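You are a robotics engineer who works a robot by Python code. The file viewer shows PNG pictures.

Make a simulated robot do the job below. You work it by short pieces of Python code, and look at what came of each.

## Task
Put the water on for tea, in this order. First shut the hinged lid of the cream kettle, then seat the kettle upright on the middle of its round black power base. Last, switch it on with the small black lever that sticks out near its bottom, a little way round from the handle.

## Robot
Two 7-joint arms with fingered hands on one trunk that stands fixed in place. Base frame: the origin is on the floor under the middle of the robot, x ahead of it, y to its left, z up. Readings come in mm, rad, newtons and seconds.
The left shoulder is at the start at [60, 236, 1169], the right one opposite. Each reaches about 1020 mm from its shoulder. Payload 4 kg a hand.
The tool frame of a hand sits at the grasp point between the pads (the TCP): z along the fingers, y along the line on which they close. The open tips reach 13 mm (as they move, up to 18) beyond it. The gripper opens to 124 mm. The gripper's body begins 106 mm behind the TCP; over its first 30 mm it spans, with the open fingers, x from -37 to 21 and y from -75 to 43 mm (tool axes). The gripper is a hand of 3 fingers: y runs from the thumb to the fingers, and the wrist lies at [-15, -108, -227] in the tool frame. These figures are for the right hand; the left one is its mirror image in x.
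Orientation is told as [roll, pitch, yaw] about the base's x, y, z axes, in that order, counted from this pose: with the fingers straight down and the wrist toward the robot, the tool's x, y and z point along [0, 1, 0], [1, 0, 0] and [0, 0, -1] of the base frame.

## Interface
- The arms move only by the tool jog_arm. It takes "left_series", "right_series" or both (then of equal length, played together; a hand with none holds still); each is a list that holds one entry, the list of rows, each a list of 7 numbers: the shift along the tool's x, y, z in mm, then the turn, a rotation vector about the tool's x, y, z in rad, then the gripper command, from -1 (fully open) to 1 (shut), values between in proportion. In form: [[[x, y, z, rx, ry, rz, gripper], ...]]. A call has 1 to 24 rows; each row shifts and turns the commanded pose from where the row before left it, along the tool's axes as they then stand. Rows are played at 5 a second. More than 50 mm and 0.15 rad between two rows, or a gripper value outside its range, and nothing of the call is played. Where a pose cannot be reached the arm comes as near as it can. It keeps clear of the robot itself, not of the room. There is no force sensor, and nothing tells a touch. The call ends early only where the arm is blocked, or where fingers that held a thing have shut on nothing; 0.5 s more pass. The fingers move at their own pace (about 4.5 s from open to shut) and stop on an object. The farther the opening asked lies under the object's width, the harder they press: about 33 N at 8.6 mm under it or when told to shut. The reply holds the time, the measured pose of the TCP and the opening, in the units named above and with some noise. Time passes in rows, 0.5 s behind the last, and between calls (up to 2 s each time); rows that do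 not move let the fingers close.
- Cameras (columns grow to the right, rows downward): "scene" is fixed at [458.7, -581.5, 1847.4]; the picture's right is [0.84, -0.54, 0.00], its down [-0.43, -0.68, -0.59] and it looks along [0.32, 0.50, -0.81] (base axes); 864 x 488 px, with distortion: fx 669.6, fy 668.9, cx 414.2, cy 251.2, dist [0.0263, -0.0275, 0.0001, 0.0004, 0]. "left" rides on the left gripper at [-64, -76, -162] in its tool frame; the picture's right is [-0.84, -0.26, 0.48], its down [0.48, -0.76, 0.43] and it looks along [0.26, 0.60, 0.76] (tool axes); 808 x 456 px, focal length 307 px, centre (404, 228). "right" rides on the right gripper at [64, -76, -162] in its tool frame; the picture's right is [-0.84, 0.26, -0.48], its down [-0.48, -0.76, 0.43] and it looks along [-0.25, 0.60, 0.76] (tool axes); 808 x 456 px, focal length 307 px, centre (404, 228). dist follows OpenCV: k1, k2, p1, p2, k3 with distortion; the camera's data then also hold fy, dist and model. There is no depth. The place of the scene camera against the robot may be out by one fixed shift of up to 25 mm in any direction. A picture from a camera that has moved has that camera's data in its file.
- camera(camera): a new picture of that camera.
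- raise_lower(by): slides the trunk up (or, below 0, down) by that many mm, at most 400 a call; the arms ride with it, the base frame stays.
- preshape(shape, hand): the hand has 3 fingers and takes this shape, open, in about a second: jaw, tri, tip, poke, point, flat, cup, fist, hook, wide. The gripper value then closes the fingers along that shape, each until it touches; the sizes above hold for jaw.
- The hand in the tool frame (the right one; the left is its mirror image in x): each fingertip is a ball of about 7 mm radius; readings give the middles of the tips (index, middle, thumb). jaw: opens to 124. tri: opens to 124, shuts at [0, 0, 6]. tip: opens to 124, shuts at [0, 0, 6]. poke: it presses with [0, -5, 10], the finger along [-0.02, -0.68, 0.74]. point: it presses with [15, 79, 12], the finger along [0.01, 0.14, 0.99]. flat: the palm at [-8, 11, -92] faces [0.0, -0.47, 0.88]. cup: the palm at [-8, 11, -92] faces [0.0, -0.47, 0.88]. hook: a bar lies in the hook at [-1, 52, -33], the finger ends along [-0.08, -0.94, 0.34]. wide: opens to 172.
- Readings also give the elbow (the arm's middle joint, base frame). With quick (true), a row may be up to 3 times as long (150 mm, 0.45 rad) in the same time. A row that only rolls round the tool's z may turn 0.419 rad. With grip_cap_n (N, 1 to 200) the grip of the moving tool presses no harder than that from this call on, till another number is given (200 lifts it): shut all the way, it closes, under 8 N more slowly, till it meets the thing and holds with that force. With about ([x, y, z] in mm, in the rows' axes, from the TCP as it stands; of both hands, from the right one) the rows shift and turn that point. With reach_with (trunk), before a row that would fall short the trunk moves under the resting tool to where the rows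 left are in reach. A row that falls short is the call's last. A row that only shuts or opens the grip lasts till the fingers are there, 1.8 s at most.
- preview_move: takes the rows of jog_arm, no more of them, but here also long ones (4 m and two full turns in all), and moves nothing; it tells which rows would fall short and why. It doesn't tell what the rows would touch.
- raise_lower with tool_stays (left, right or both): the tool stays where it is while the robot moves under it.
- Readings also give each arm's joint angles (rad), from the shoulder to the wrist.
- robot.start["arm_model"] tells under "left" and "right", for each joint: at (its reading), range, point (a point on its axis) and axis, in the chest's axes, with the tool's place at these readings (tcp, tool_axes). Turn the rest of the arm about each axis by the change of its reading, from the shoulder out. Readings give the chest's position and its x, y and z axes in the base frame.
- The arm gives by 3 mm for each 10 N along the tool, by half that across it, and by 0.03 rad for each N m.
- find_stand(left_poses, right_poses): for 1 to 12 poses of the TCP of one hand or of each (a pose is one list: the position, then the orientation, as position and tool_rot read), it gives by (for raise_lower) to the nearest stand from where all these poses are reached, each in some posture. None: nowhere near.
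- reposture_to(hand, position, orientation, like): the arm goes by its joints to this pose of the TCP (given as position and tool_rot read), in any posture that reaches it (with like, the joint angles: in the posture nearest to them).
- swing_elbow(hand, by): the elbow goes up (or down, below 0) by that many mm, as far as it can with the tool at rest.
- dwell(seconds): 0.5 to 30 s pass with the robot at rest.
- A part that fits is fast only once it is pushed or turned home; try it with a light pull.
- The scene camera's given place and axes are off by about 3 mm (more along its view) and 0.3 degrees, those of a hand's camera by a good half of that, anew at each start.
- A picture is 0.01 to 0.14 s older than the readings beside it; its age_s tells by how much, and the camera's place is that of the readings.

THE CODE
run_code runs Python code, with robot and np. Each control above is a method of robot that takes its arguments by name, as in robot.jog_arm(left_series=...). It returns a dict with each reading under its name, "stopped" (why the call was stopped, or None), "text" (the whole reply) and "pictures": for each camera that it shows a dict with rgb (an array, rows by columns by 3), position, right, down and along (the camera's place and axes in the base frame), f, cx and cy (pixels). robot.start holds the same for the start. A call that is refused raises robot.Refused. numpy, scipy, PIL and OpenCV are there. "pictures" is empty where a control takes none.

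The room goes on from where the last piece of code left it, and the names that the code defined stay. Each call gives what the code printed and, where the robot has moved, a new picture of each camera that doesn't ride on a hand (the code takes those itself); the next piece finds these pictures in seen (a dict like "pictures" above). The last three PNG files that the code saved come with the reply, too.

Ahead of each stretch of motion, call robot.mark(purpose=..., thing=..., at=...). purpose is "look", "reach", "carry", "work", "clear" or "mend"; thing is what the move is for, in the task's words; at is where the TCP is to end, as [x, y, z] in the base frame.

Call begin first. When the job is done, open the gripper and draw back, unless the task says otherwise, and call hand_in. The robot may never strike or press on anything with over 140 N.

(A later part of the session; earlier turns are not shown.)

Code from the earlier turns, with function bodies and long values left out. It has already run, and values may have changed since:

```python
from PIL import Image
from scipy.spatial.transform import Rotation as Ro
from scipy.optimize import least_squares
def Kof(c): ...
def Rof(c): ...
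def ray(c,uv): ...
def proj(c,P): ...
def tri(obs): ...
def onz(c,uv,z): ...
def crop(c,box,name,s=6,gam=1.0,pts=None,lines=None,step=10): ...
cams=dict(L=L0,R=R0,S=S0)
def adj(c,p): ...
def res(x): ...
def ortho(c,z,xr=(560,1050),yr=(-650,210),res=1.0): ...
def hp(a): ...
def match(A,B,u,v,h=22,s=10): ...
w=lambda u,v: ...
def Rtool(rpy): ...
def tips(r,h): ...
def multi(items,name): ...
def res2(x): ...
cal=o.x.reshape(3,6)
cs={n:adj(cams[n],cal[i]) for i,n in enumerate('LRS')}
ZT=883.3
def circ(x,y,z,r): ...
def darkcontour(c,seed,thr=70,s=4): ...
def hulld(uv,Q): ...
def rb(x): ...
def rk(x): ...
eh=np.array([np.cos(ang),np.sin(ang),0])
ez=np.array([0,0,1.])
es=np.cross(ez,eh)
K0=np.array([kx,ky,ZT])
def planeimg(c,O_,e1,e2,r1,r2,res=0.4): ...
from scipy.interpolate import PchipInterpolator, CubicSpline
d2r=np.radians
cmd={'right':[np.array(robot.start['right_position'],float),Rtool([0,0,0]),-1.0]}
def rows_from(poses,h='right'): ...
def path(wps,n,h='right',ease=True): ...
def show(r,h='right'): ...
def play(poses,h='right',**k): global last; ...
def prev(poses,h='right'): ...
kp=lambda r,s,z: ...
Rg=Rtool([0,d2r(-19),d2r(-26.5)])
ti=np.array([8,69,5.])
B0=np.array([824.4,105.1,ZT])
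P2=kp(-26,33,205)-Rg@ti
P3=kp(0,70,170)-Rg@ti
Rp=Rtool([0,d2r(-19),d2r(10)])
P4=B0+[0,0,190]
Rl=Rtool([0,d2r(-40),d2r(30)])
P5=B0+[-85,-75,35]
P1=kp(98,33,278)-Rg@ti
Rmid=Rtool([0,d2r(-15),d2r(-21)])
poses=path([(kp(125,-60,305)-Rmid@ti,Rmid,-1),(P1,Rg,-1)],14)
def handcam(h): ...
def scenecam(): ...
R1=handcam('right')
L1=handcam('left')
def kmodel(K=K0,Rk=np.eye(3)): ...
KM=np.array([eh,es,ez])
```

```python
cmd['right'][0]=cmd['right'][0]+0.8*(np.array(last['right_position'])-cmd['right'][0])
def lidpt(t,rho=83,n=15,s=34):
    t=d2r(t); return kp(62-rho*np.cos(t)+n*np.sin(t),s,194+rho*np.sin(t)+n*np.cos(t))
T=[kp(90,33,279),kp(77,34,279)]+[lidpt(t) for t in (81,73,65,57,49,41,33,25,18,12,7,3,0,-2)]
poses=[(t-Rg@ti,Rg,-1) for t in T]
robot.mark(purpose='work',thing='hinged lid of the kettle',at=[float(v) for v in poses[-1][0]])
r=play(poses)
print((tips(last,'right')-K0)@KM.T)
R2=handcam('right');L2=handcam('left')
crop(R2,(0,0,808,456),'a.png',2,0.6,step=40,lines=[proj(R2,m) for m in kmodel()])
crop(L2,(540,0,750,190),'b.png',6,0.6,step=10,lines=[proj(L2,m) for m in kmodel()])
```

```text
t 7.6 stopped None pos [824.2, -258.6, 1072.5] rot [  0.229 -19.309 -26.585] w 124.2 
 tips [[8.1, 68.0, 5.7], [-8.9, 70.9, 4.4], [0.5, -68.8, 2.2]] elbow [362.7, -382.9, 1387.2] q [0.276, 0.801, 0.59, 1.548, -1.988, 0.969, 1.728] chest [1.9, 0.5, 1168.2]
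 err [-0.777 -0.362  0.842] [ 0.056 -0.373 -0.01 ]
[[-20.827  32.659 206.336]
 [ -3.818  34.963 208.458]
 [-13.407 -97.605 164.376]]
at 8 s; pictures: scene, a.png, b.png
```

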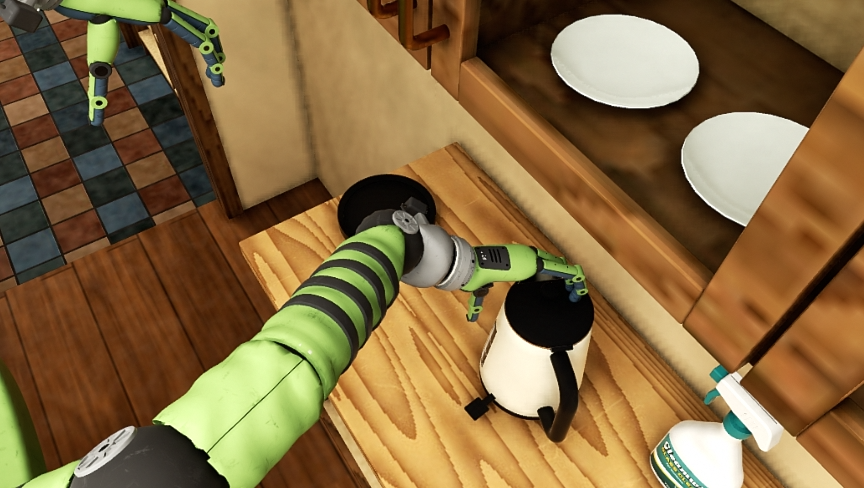

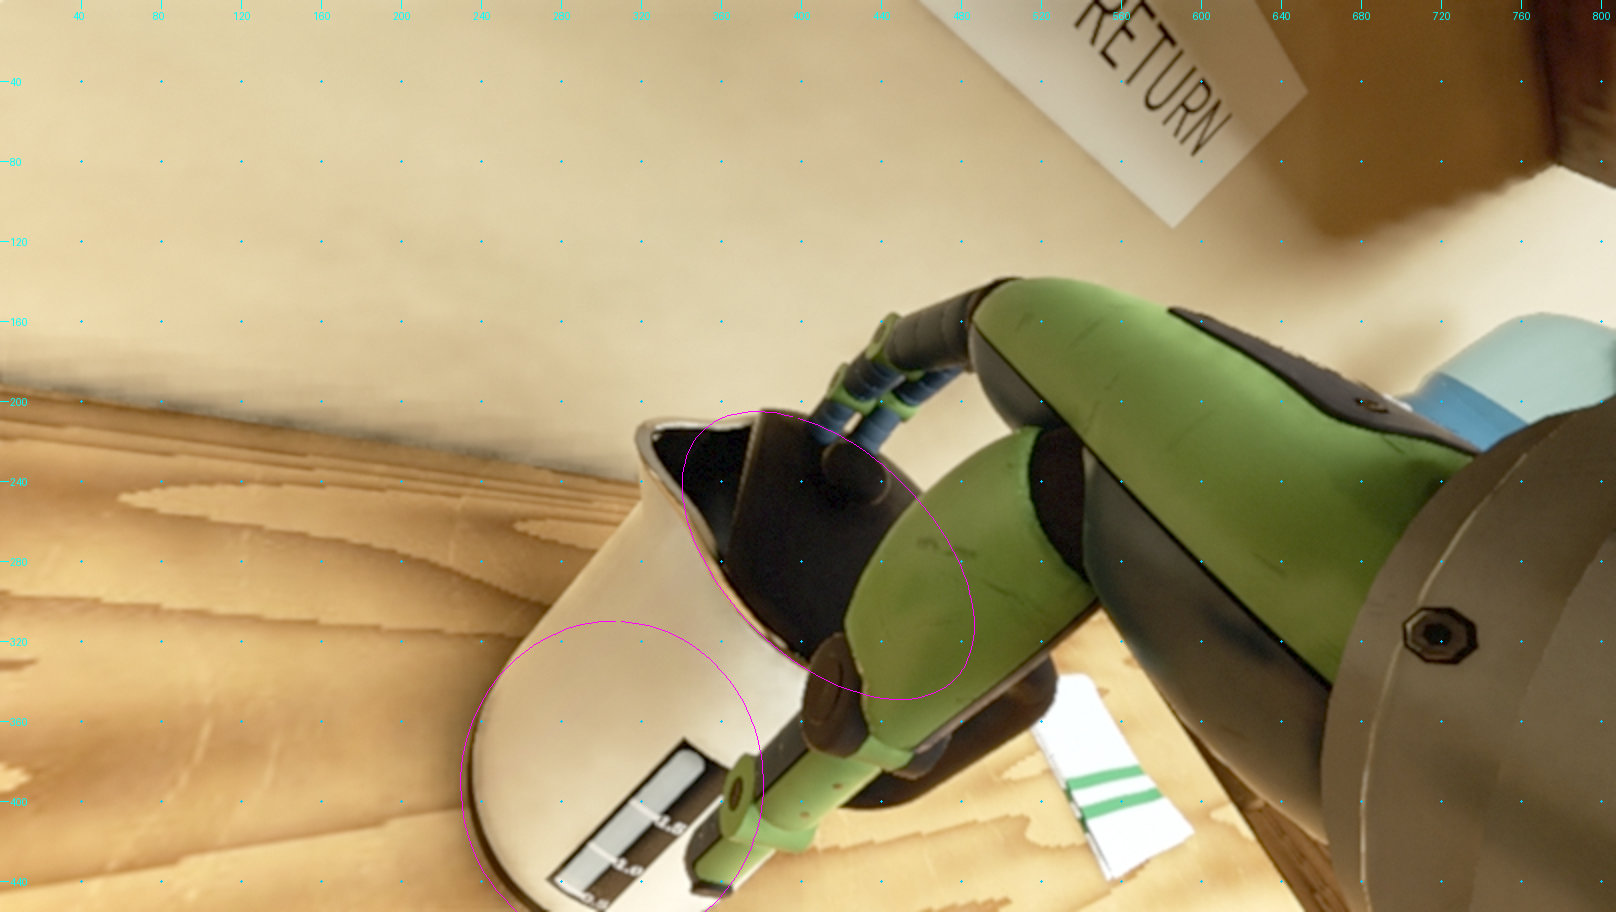

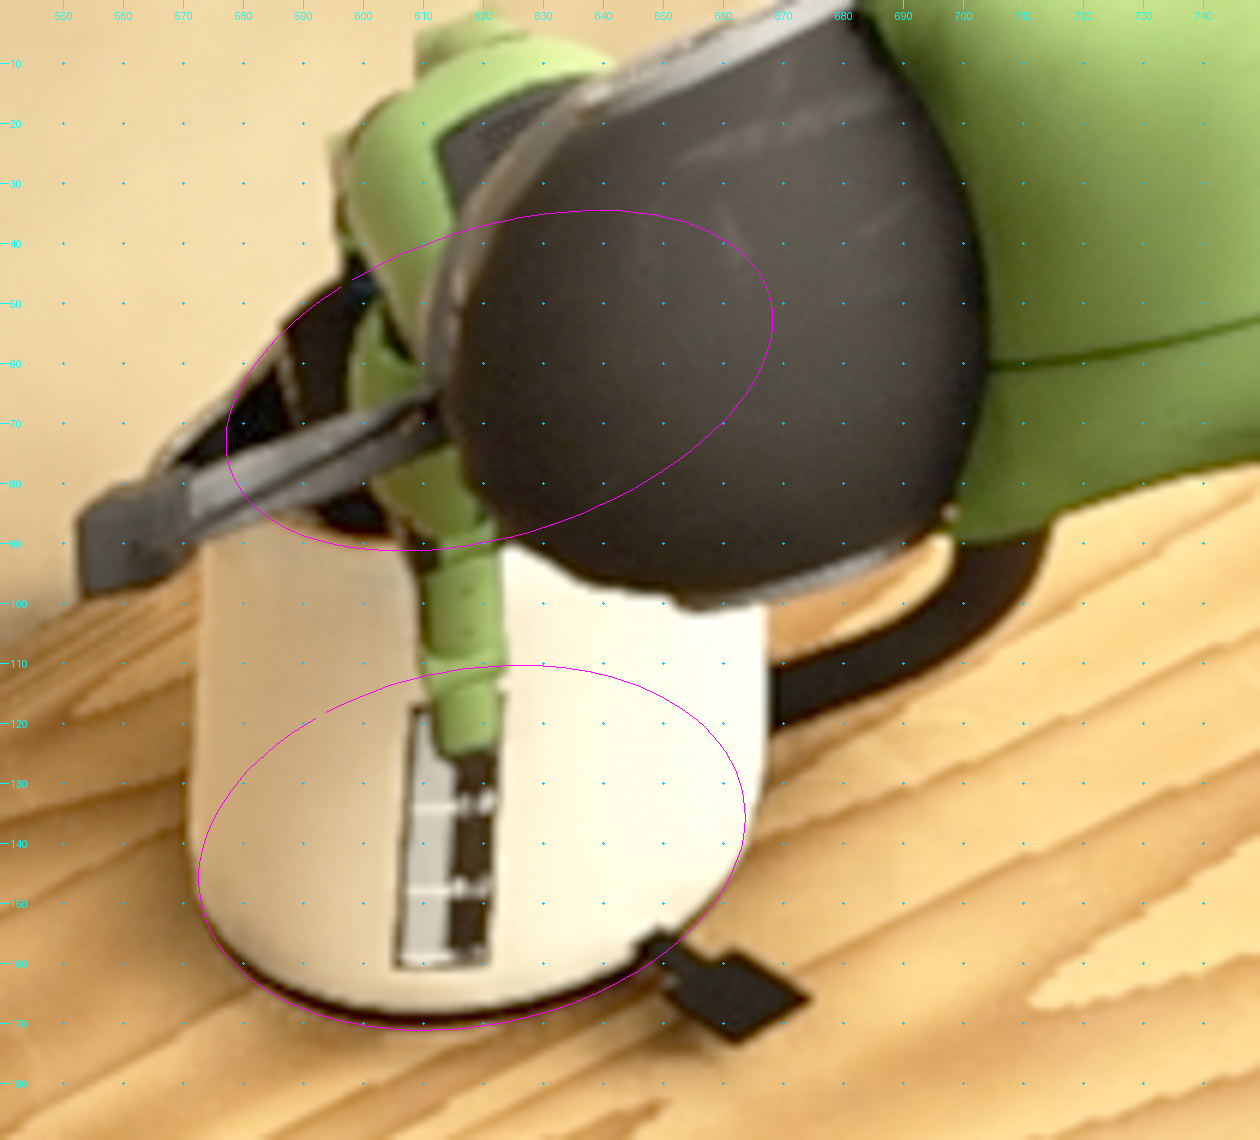

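```python
S2=scenecam()
crop(R2,(305,190,470,345),'a.png',7,0.45)
crop(S2,(490,240,610,360),'b.png',8,0.45)
for uv in [(381,204),(363,284)]:
    o_,d=ray(R2,uv); o_=KM@(o_-K0); d=KM@d
    print([np.round(o_+d*(r_-o_[0])/d[0],1) for r_ in (-44,)], [np.round(o_+d*(s_-o_[1])/d[1],1) for s_ in (40,-38)])
```

```text
[array([-44. ,  20.3, 207.4])] [array([-40.5,  40. , 195.6]), array([-54.3, -38. , 242.3])]
[array([-44. , -61.5, 214.5])] [array([-11. ,  40. , 110.5]), array([-36.4, -38. , 190.4])]
at 8 s; pictures: a.png, b.png
```

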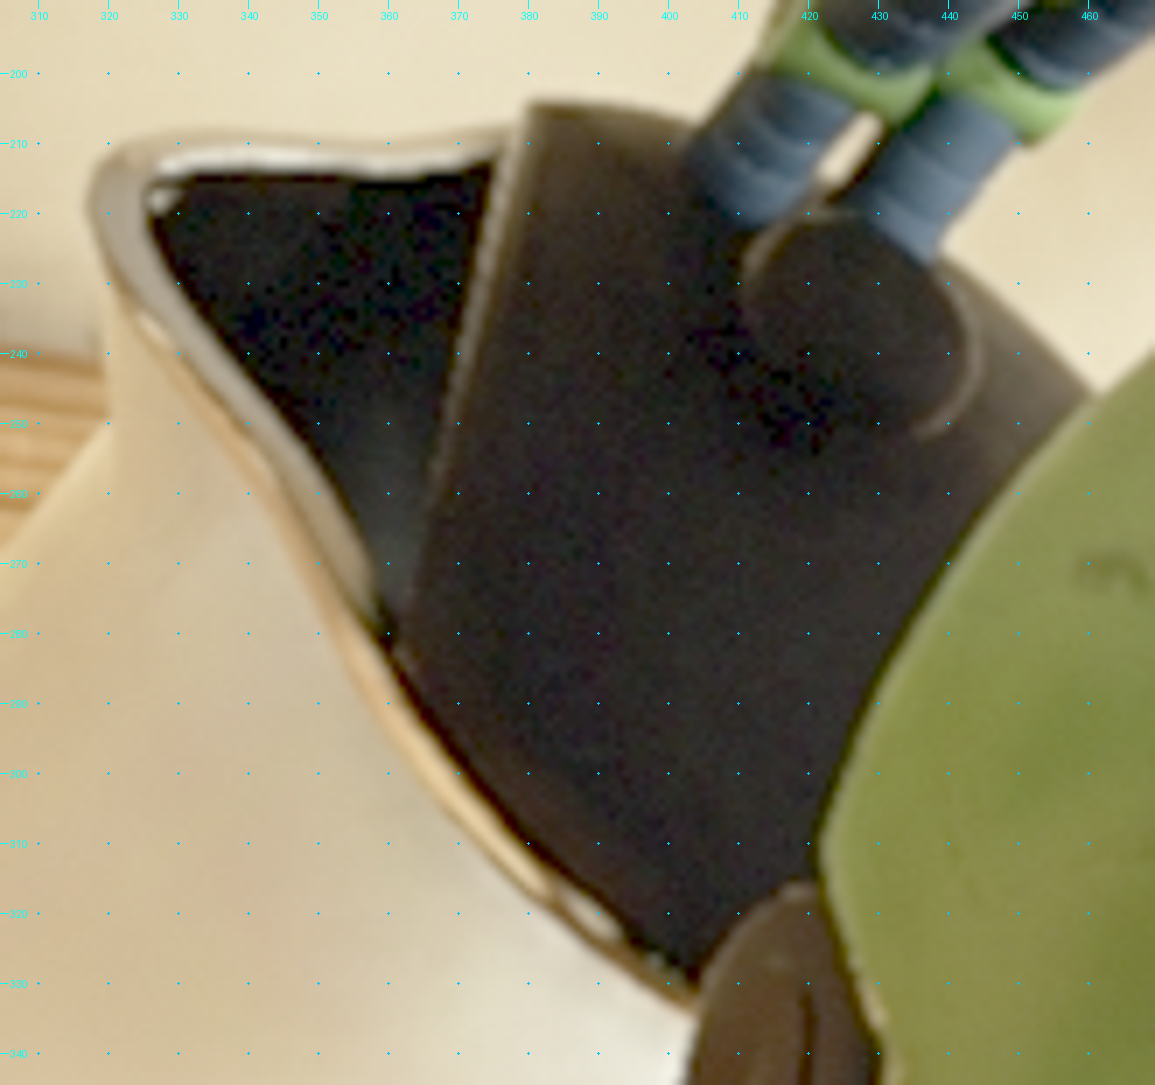

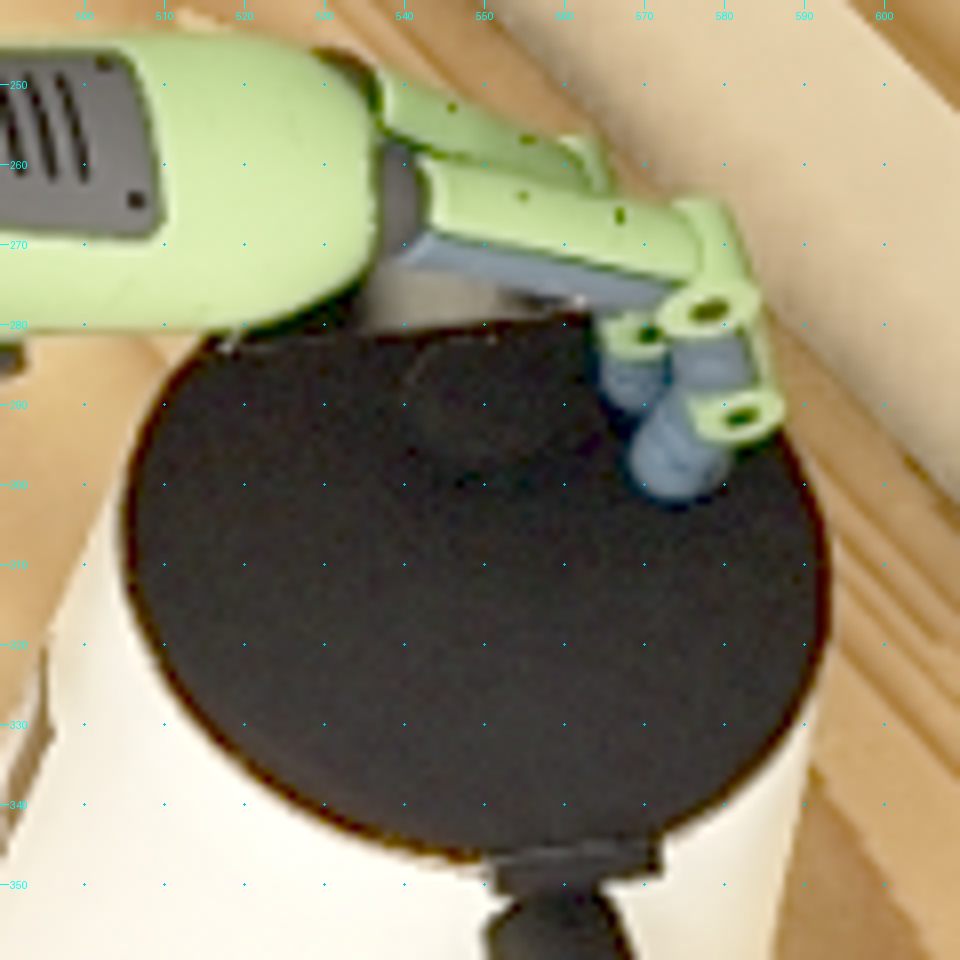

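```python
Pa=kp(-8.5,46,225)-Rg@ti
robot.mark(purpose='reach',thing='cream kettle',at=[float(v) for v in Pa])
r=play([(kp(-19,35,213)-Rg@ti,Rg,-1),(kp(-14,40,221)-Rg@ti,Rg,-1),(Pa,Rg,-1)])
last=robot.preshape(shape='wide',hand='right'); show(last); print(last['text'])
print((tips(last,'right')-K0)@KM.T)
R3=handcam('right');L3=handcam('left');S3=scenecam()
crop(R3,(200,80,600,456),'a.png',3,0.6,step=20,lines=[proj(R3,m) for m in kmodel()])
crop(S3,(440,220,620,370),'b.png',7,0.6)
```

```text
t 8.6 stopped None pos [828.4, -276.0, 1090.5] rot [  0.229 -18.908 -26.585] w 124.1 
 tips [[8.1, 68.0, 5.7], [-8.7, 68.9, 5.0], [0.5, -68.8, 2.2]] elbow [355.7, -385.2, 1389.0] q [0.291, 0.777, 0.595, 1.518, -1.943, 0.941, 1.662] chest [2.2, 0.2, 1168.2]
 err [-1.527 -0.798 -0.063] [ 0.235 -0.014 -0.011]
t 9.5 stopped None pos [828.2, -275.9, 1090.6] rot [  0.057 -19.022 -26.643] w 169.7 
 tips [[8.4, 91.8, -12.1], [-8.8, 92.9, -12.2], [-0.2, -90.8, -14.3]] elbow [354.9, -388.7, 1389.7] q [0.291, 0.777, 0.595, 1.52, -1.943, 0.941, 1.663] chest [2.2, 0.3, 1168.2]
 err [-1.727 -0.698  0.037] [ 0.039 -0.044 -0.124]
time: 9.5
left_position: [516.0, 68.2, 1340.6]
left_tool_rot: [0.0, 0.002, 0.0]
left_width: 123.7
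left_shape: jaw
left_fingertips: [[-8.0, 68.7, 5.1], [9.6, 68.6, 4.5], [-0.4, -69.2, 1.4]]
left_joint angles: [-0.649, 0.096, 0.031, 1.766, -0.756, 1.049, 0.876]
left_elbow: [119.1, 322.8, 1553.2]
right_position: [828.2, -275.9, 1090.6]
right_tool_rot: [0.001, -0.332, -0.465]
right_width: 169.7
right_shape: wide
right_fingertips: [[8.4, 91.8, -12.1], [-8.8, 92.9, -12.2], [-0.2, -90.8, -14.3]]
right_joint angles: [0.291, 0.777, 0.595, 1.52, -1.943, 0.941, 1.663]
right_elbow: [354.9, -388.7, 1389.7]
trunk travel left (down, up): [-532.0, 58.0]
chest position: [2.2, 0.3, 1168.2]
chest axes: [[1.0, 0.0, -0.0021], [0.0, 1.0, 0.0003], [0.0021, -0.0003, 1.0]]
[[  -7.286   60.758  248.668]
 [   9.916   61.728  249.105]
 [   0.885 -112.606  191.224]]
at 10 s; pictures: scene, a.png, b.png
```

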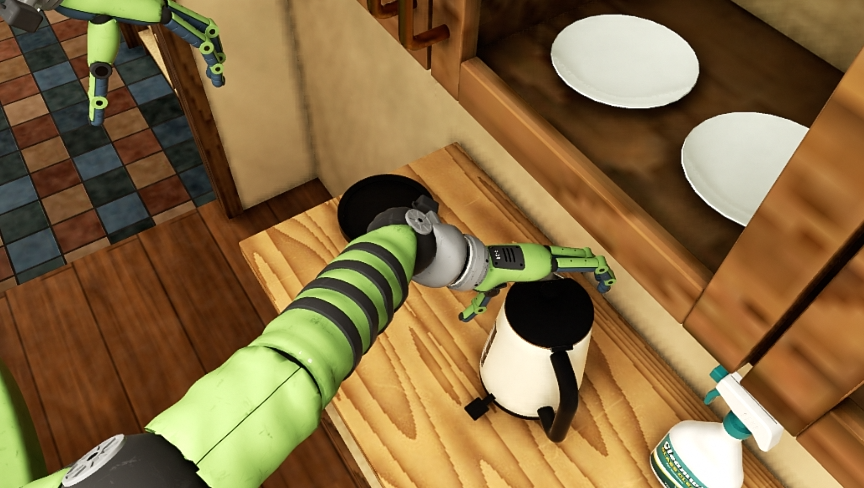

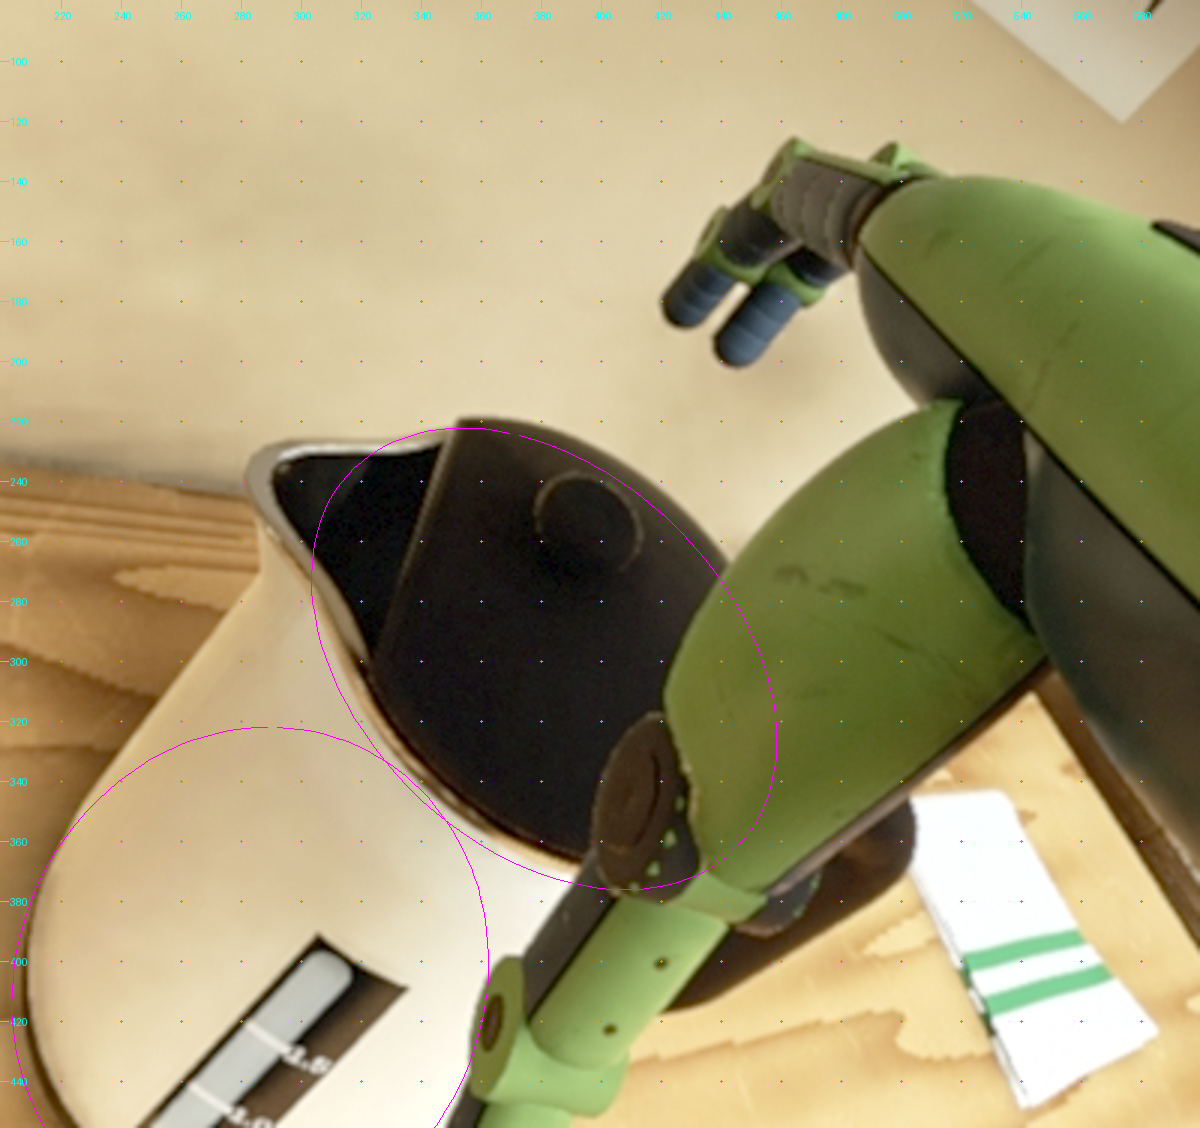

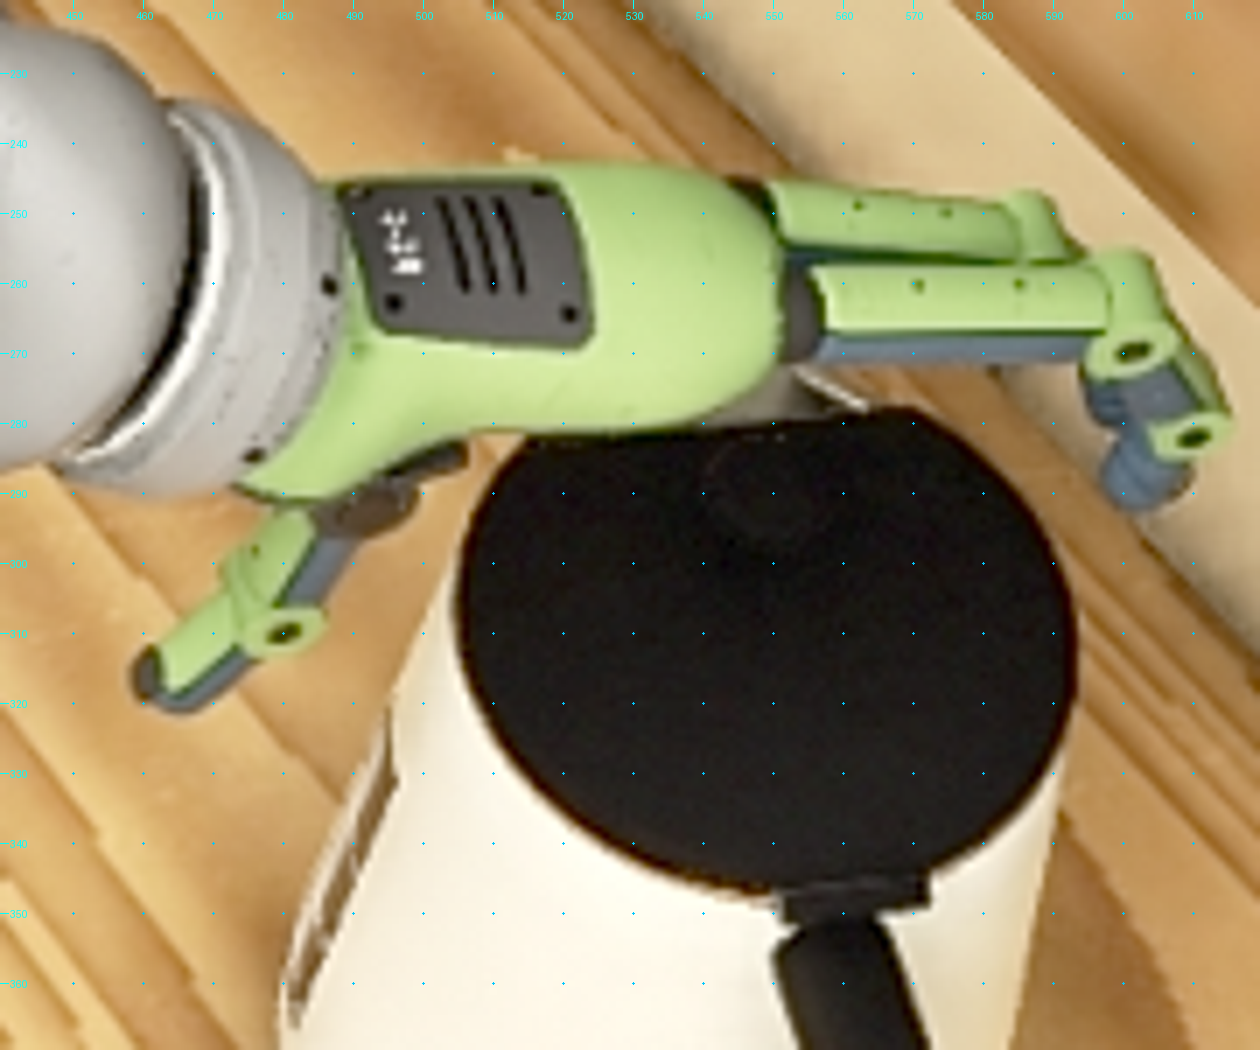

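```python
Pt=np.array(last['right_position']);Rt=Rtool(last['right_tool_rot'])
def onx(c,uv,x):
    o_,d=ray(c,uv);o_=Rt.T@(o_-Pt);d=Rt.T@d;return o_+d*(x-o_[0])/d[0]
print('thMCP',onx(R3,(411,345),13.3),onx(S3,(491,292),-12))
print('thIP',onx(R3,(363.5,420),8.2),onx(S3,(480,310),-8.5))
print('PIP',onx(S3,(601,269.5),-20),onx(R3,(461,134),16.5),'DIP',onx(S3,(610,282),-18),onx(R3,(437,157),15.5))
print('MCP',onx(S3,(553,266),-17))
def two(a,b,wd):
    f=lambda x:np.r_[proj(R3,Pt+Rt@(x+[wd,0,0]))[0]-a,proj(S3,Pt+Rt@(x-[wd,0,0]))[0]-b]
    o=least_squares(f,[0,-50,-40]);return o.x,o.fun
print(two((411,345),(491,292),12),two((363.5,420),(480,310),8.5))
# rim in close views
rimR1=[(130,283),(147,302),(170,316),(200,324.5),(235,326),(265,319),(290,305),(310,255),(300,230),(270,207),(230,195.5),(200,195)]
crop(R1,(100,180,330,340),'a.png',6,0.6,lines=[proj(R1,m) for m in kmodel()])
crop(R3,(270,200,460,390),'b.png',6,0.6,lines=[proj(R3,m) for m in kmodel()])
```

```text
thMCP [ 13.3   -41.533 -57.41 ] [-12.    -41.797 -77.37 ]
thIP [  8.2   -65.592 -20.671] [ -8.5   -65.897 -36.228]
PIP [-20.     91.103 -75.969] [ 16.5    84.724 -61.399] DIP [-18.     98.662 -38.957] [ 15.5    93.241 -31.215]
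MCP [ -17.      39.189 -105.844]
(array([  5.899, -44.604, -66.699]), array([-0.013, -0.306, -0.955,  0.765])) (array([  3.565, -66.388, -30.377]), array([-0.005,  0.089,  0.318, -0.157]))
at 10 s; pictures: a.png, b.png
```

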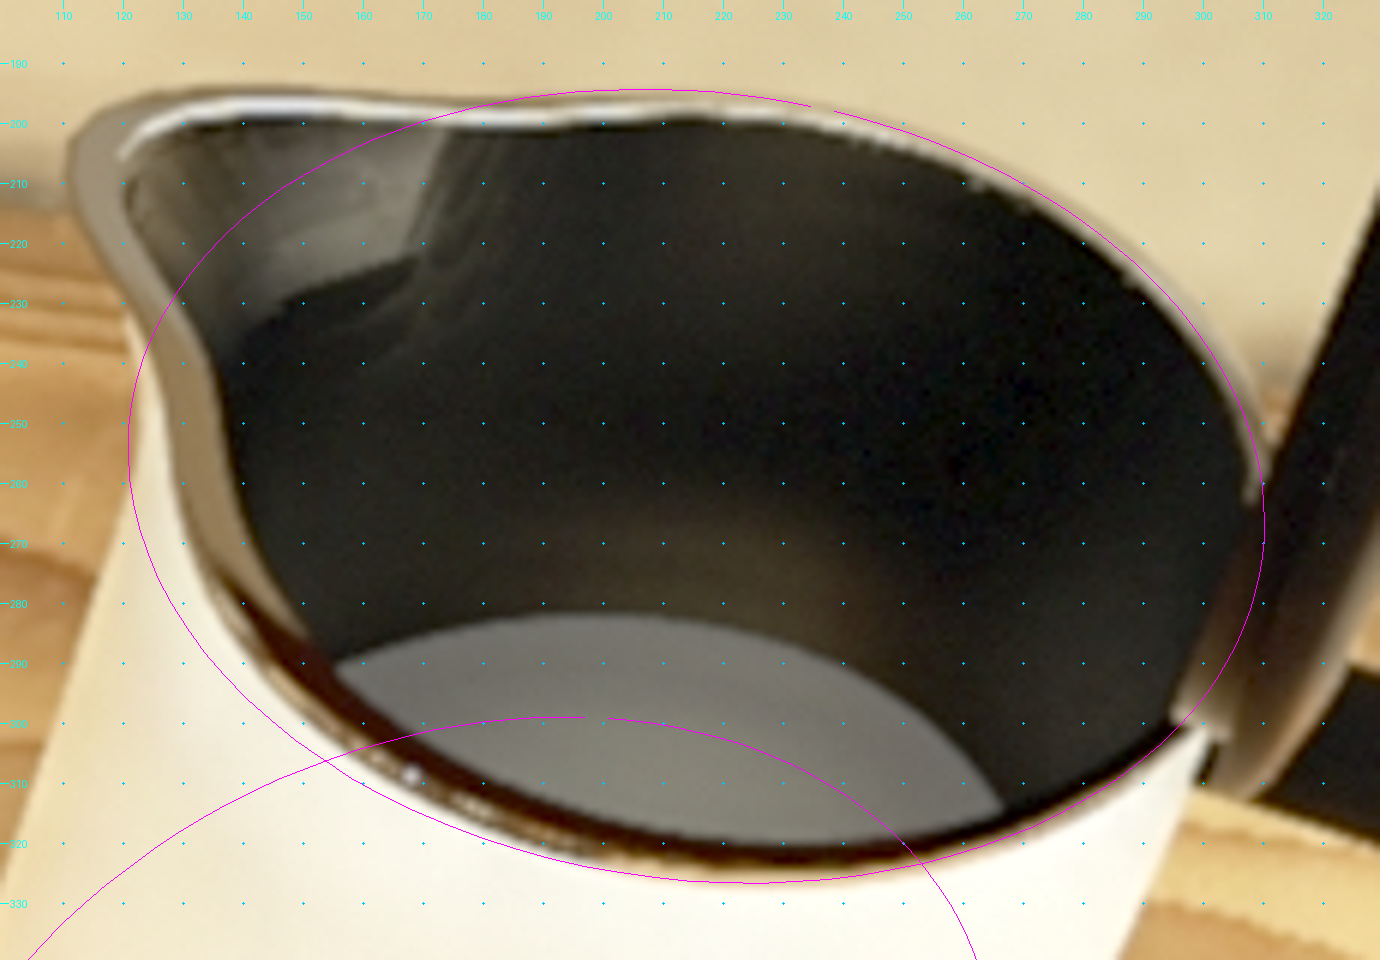

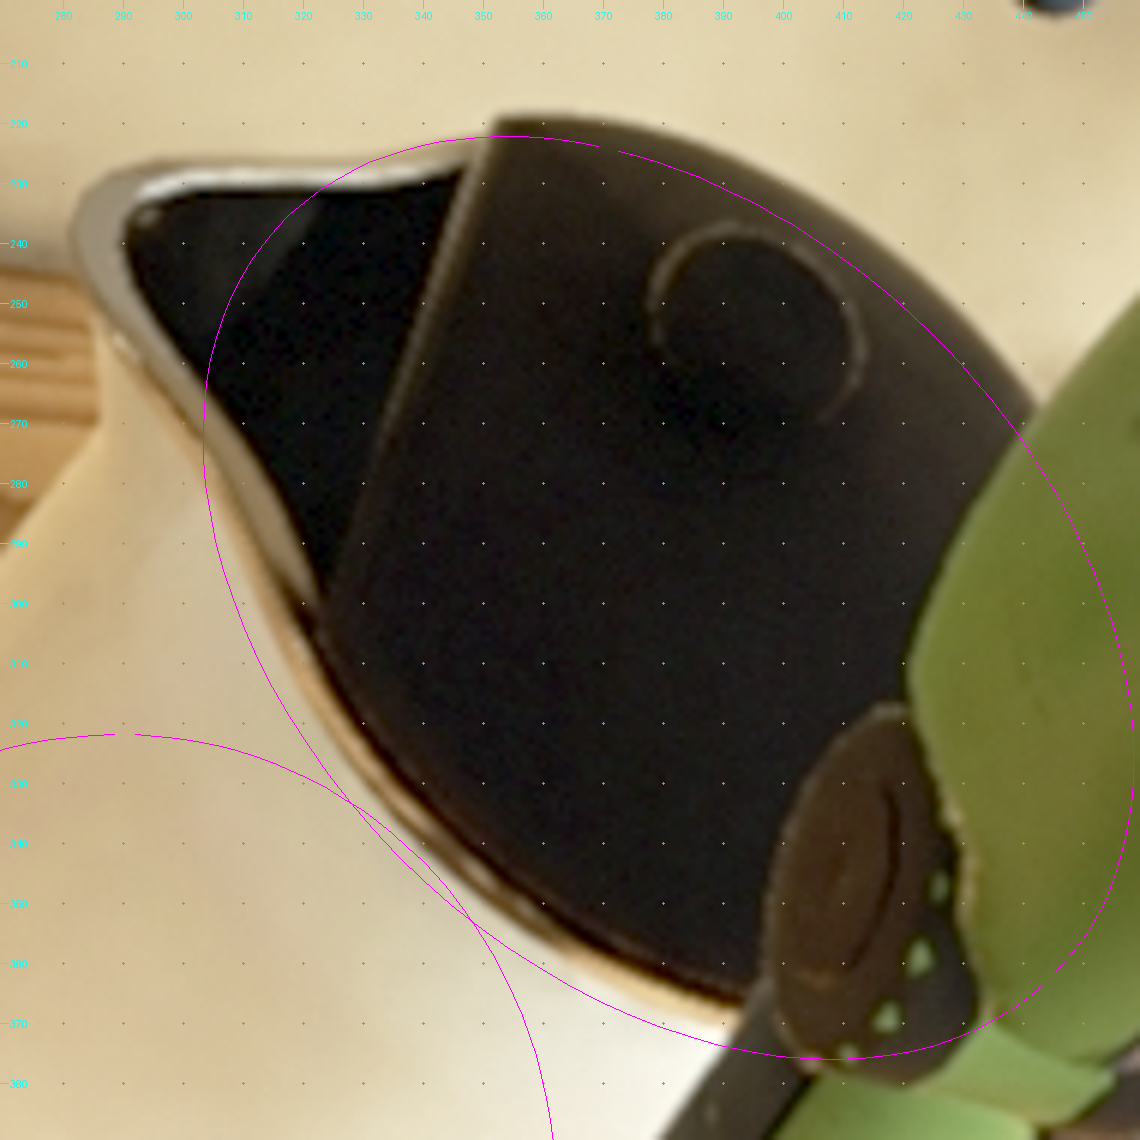

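```python
cmd['right'][0]=cmd['right'][0]+np.array([-1.5,-0.7,0])
Rq=Rtool([0,d2r(-13),d2r(-26.5)])
Pg=kp(2,-6,157)
robot.mark(purpose='reach',thing='cream kettle',at=[float(v) for v in Pg])
r=play(path([(kp(1.8,-10,185),Rtool([0,d2r(-15),d2r(-26.5)]),-1),(Pg,Rq,-1)],6))
print((tips(last,'right')-K0)@KM.T)
R4=handcam('right');L4=handcam('left');S4=scenecam()
crop(R4,(200,80,600,456),'a.png',3,0.6,step=20,lines=[proj(R4,m) for m in kmodel()])
crop(S4,(450,230,640,450),'b.png',5,0.6)
crop(L4,(540,0,750,190),'c.png',5,0.6)
```

```text
t 11.3 stopped None pos [843.0, -283.4, 1039.1] rot [ -0.057 -13.121 -26.585] w 171.6 
 tips [[8.4, 91.8, -12.1], [-8.2, 92.7, -12.4], [0.6, -91.8, -15.8]] elbow [377.8, -384.7, 1358.2] q [0.3, 0.874, 0.576, 1.403, -1.852, 0.895, 1.552] chest [2.2, 0.3, 1168.2]
 err [ 0.882  0.674 -1.2  ] [-0.104 -0.083 -0.098]
[[ -7.279  81.159 188.415]
 [  9.321  81.939 188.928]
 [  0.25  -98.501 150.348]]
at 11 s; pictures: scene, a.png, b.png, c.png
```

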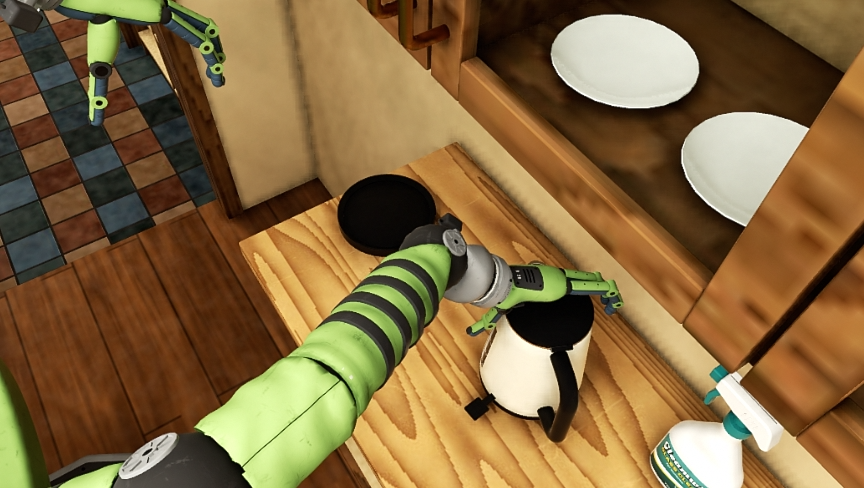

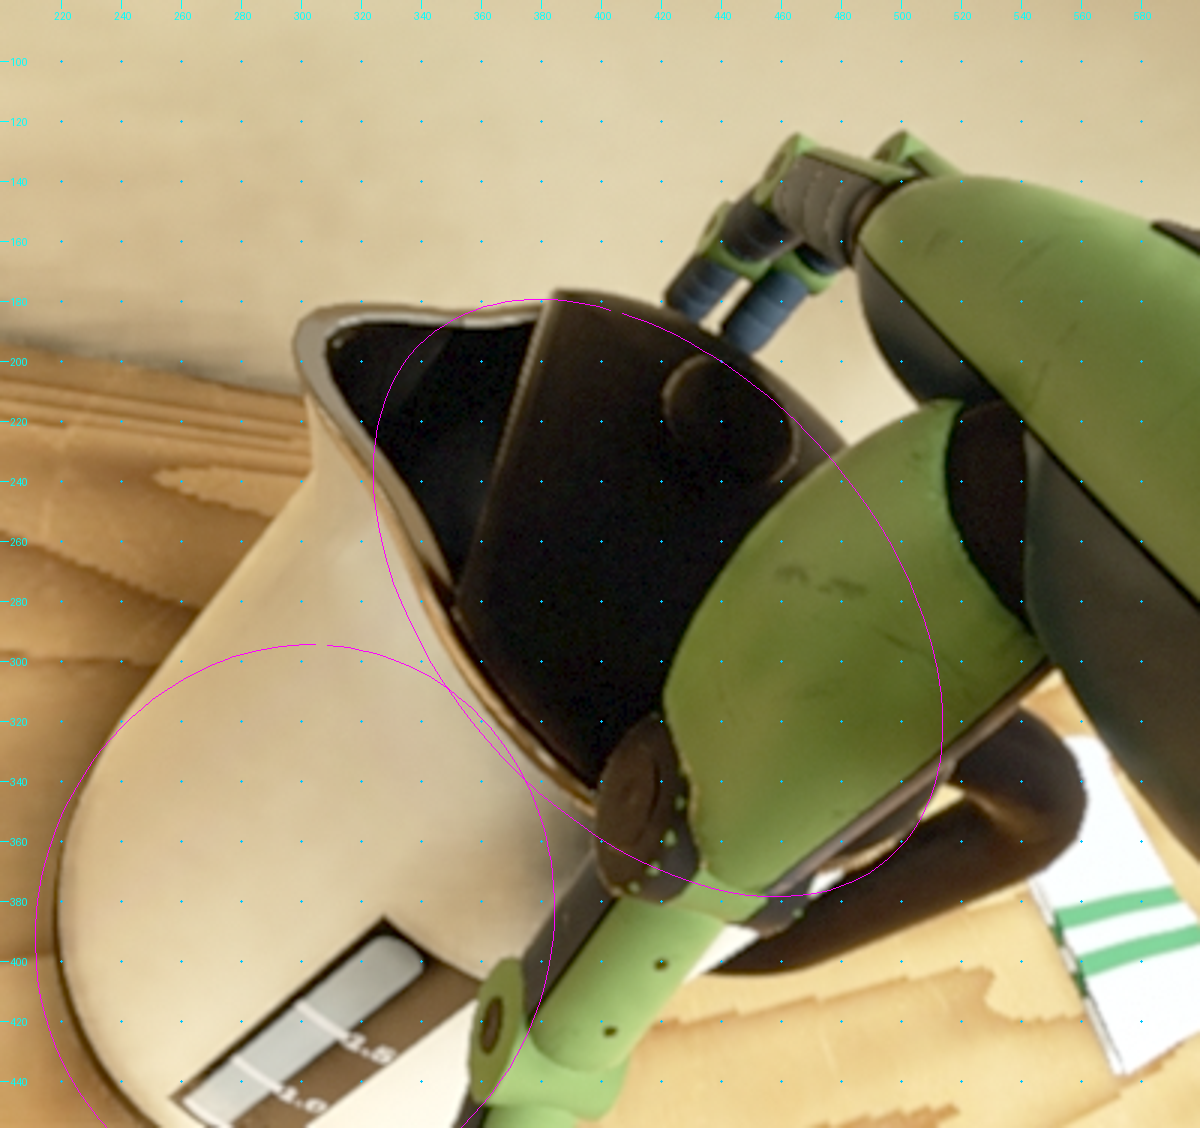

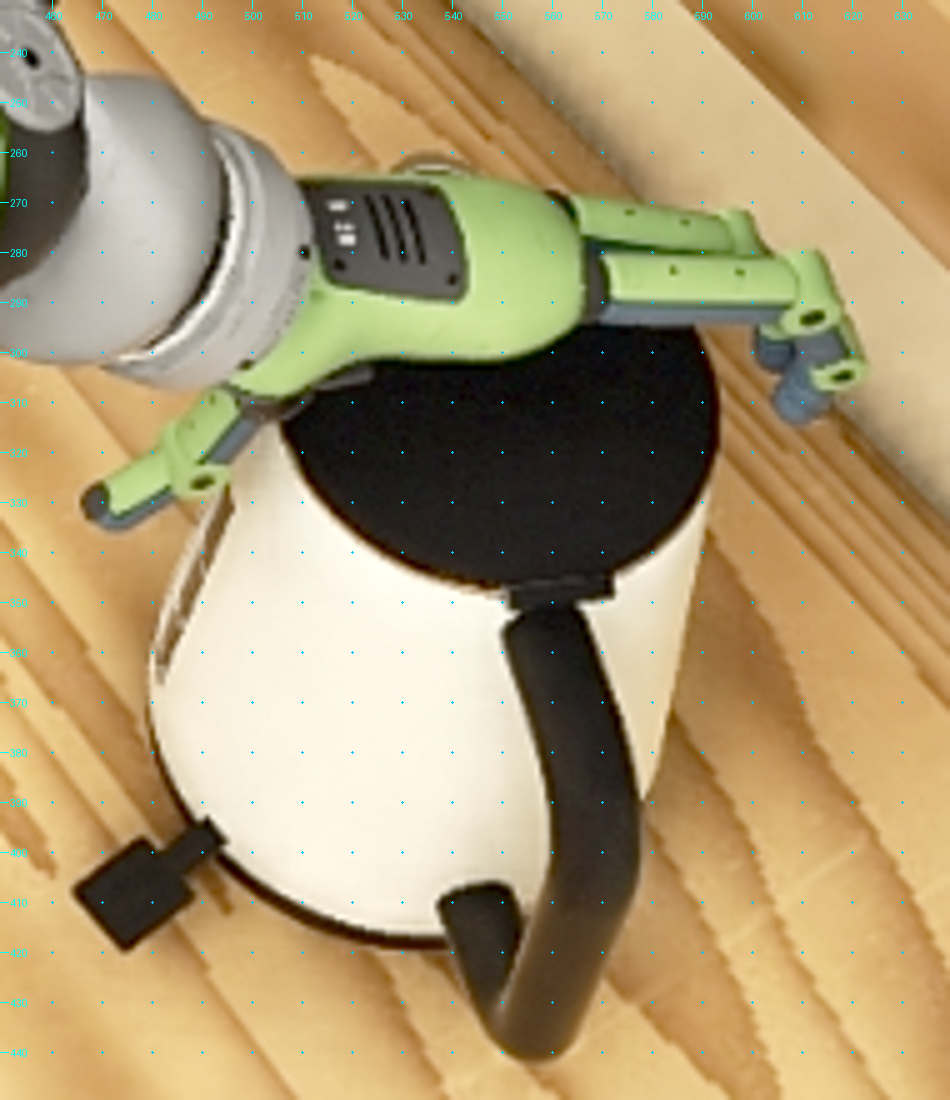

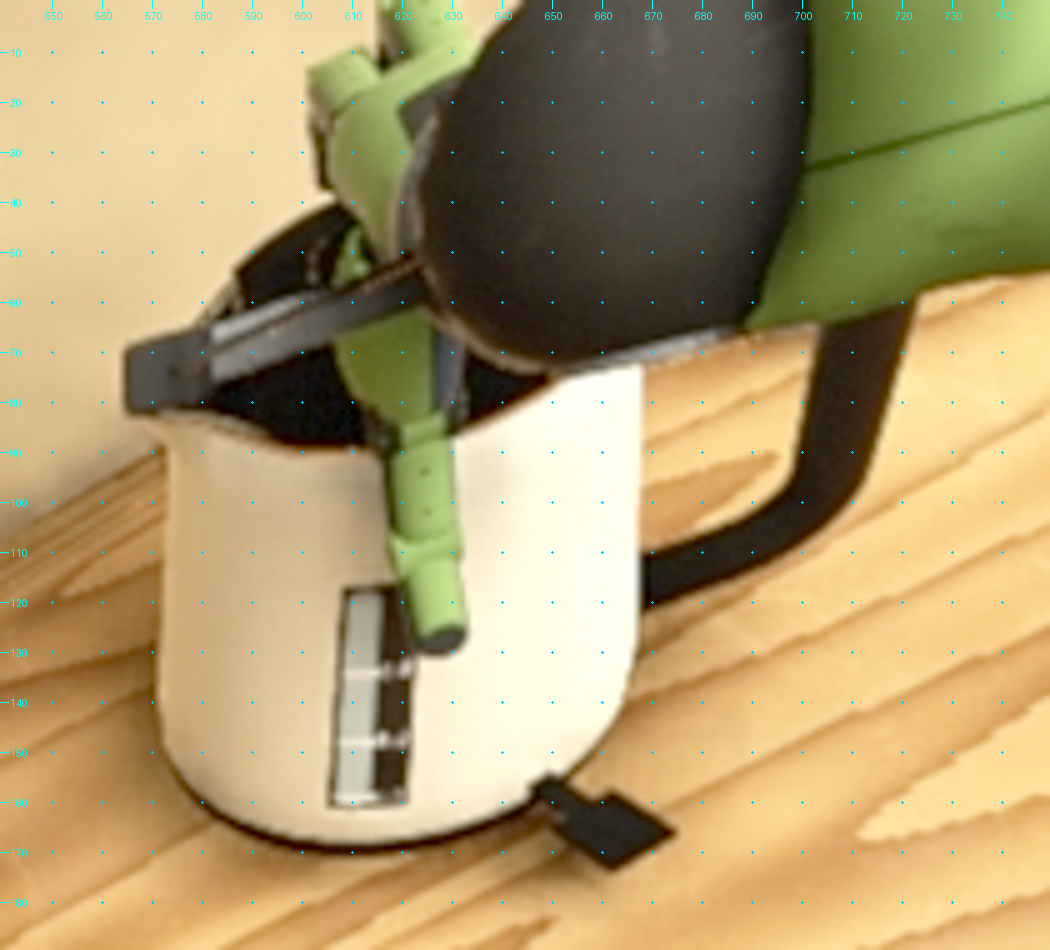

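```python
multi([((R1,(75,335,215,456),6,0.7),{}),((R2,(265,360,375,456),6,0.7),{})],'a.png')
multi([((R3,(240,380,350,456),6,0.7),{}),((R4,(245,375,370,456),6,0.7),{})],'b.png')
Image.fromarray(np.vstack([np.hstack([ortho(c,ZT) for c in cc]) for cc in ((cs['S'],R1),(R2,R4))])).save('c.png')
```

```text
at 11 s; pictures: a.png, b.png, c.png
```

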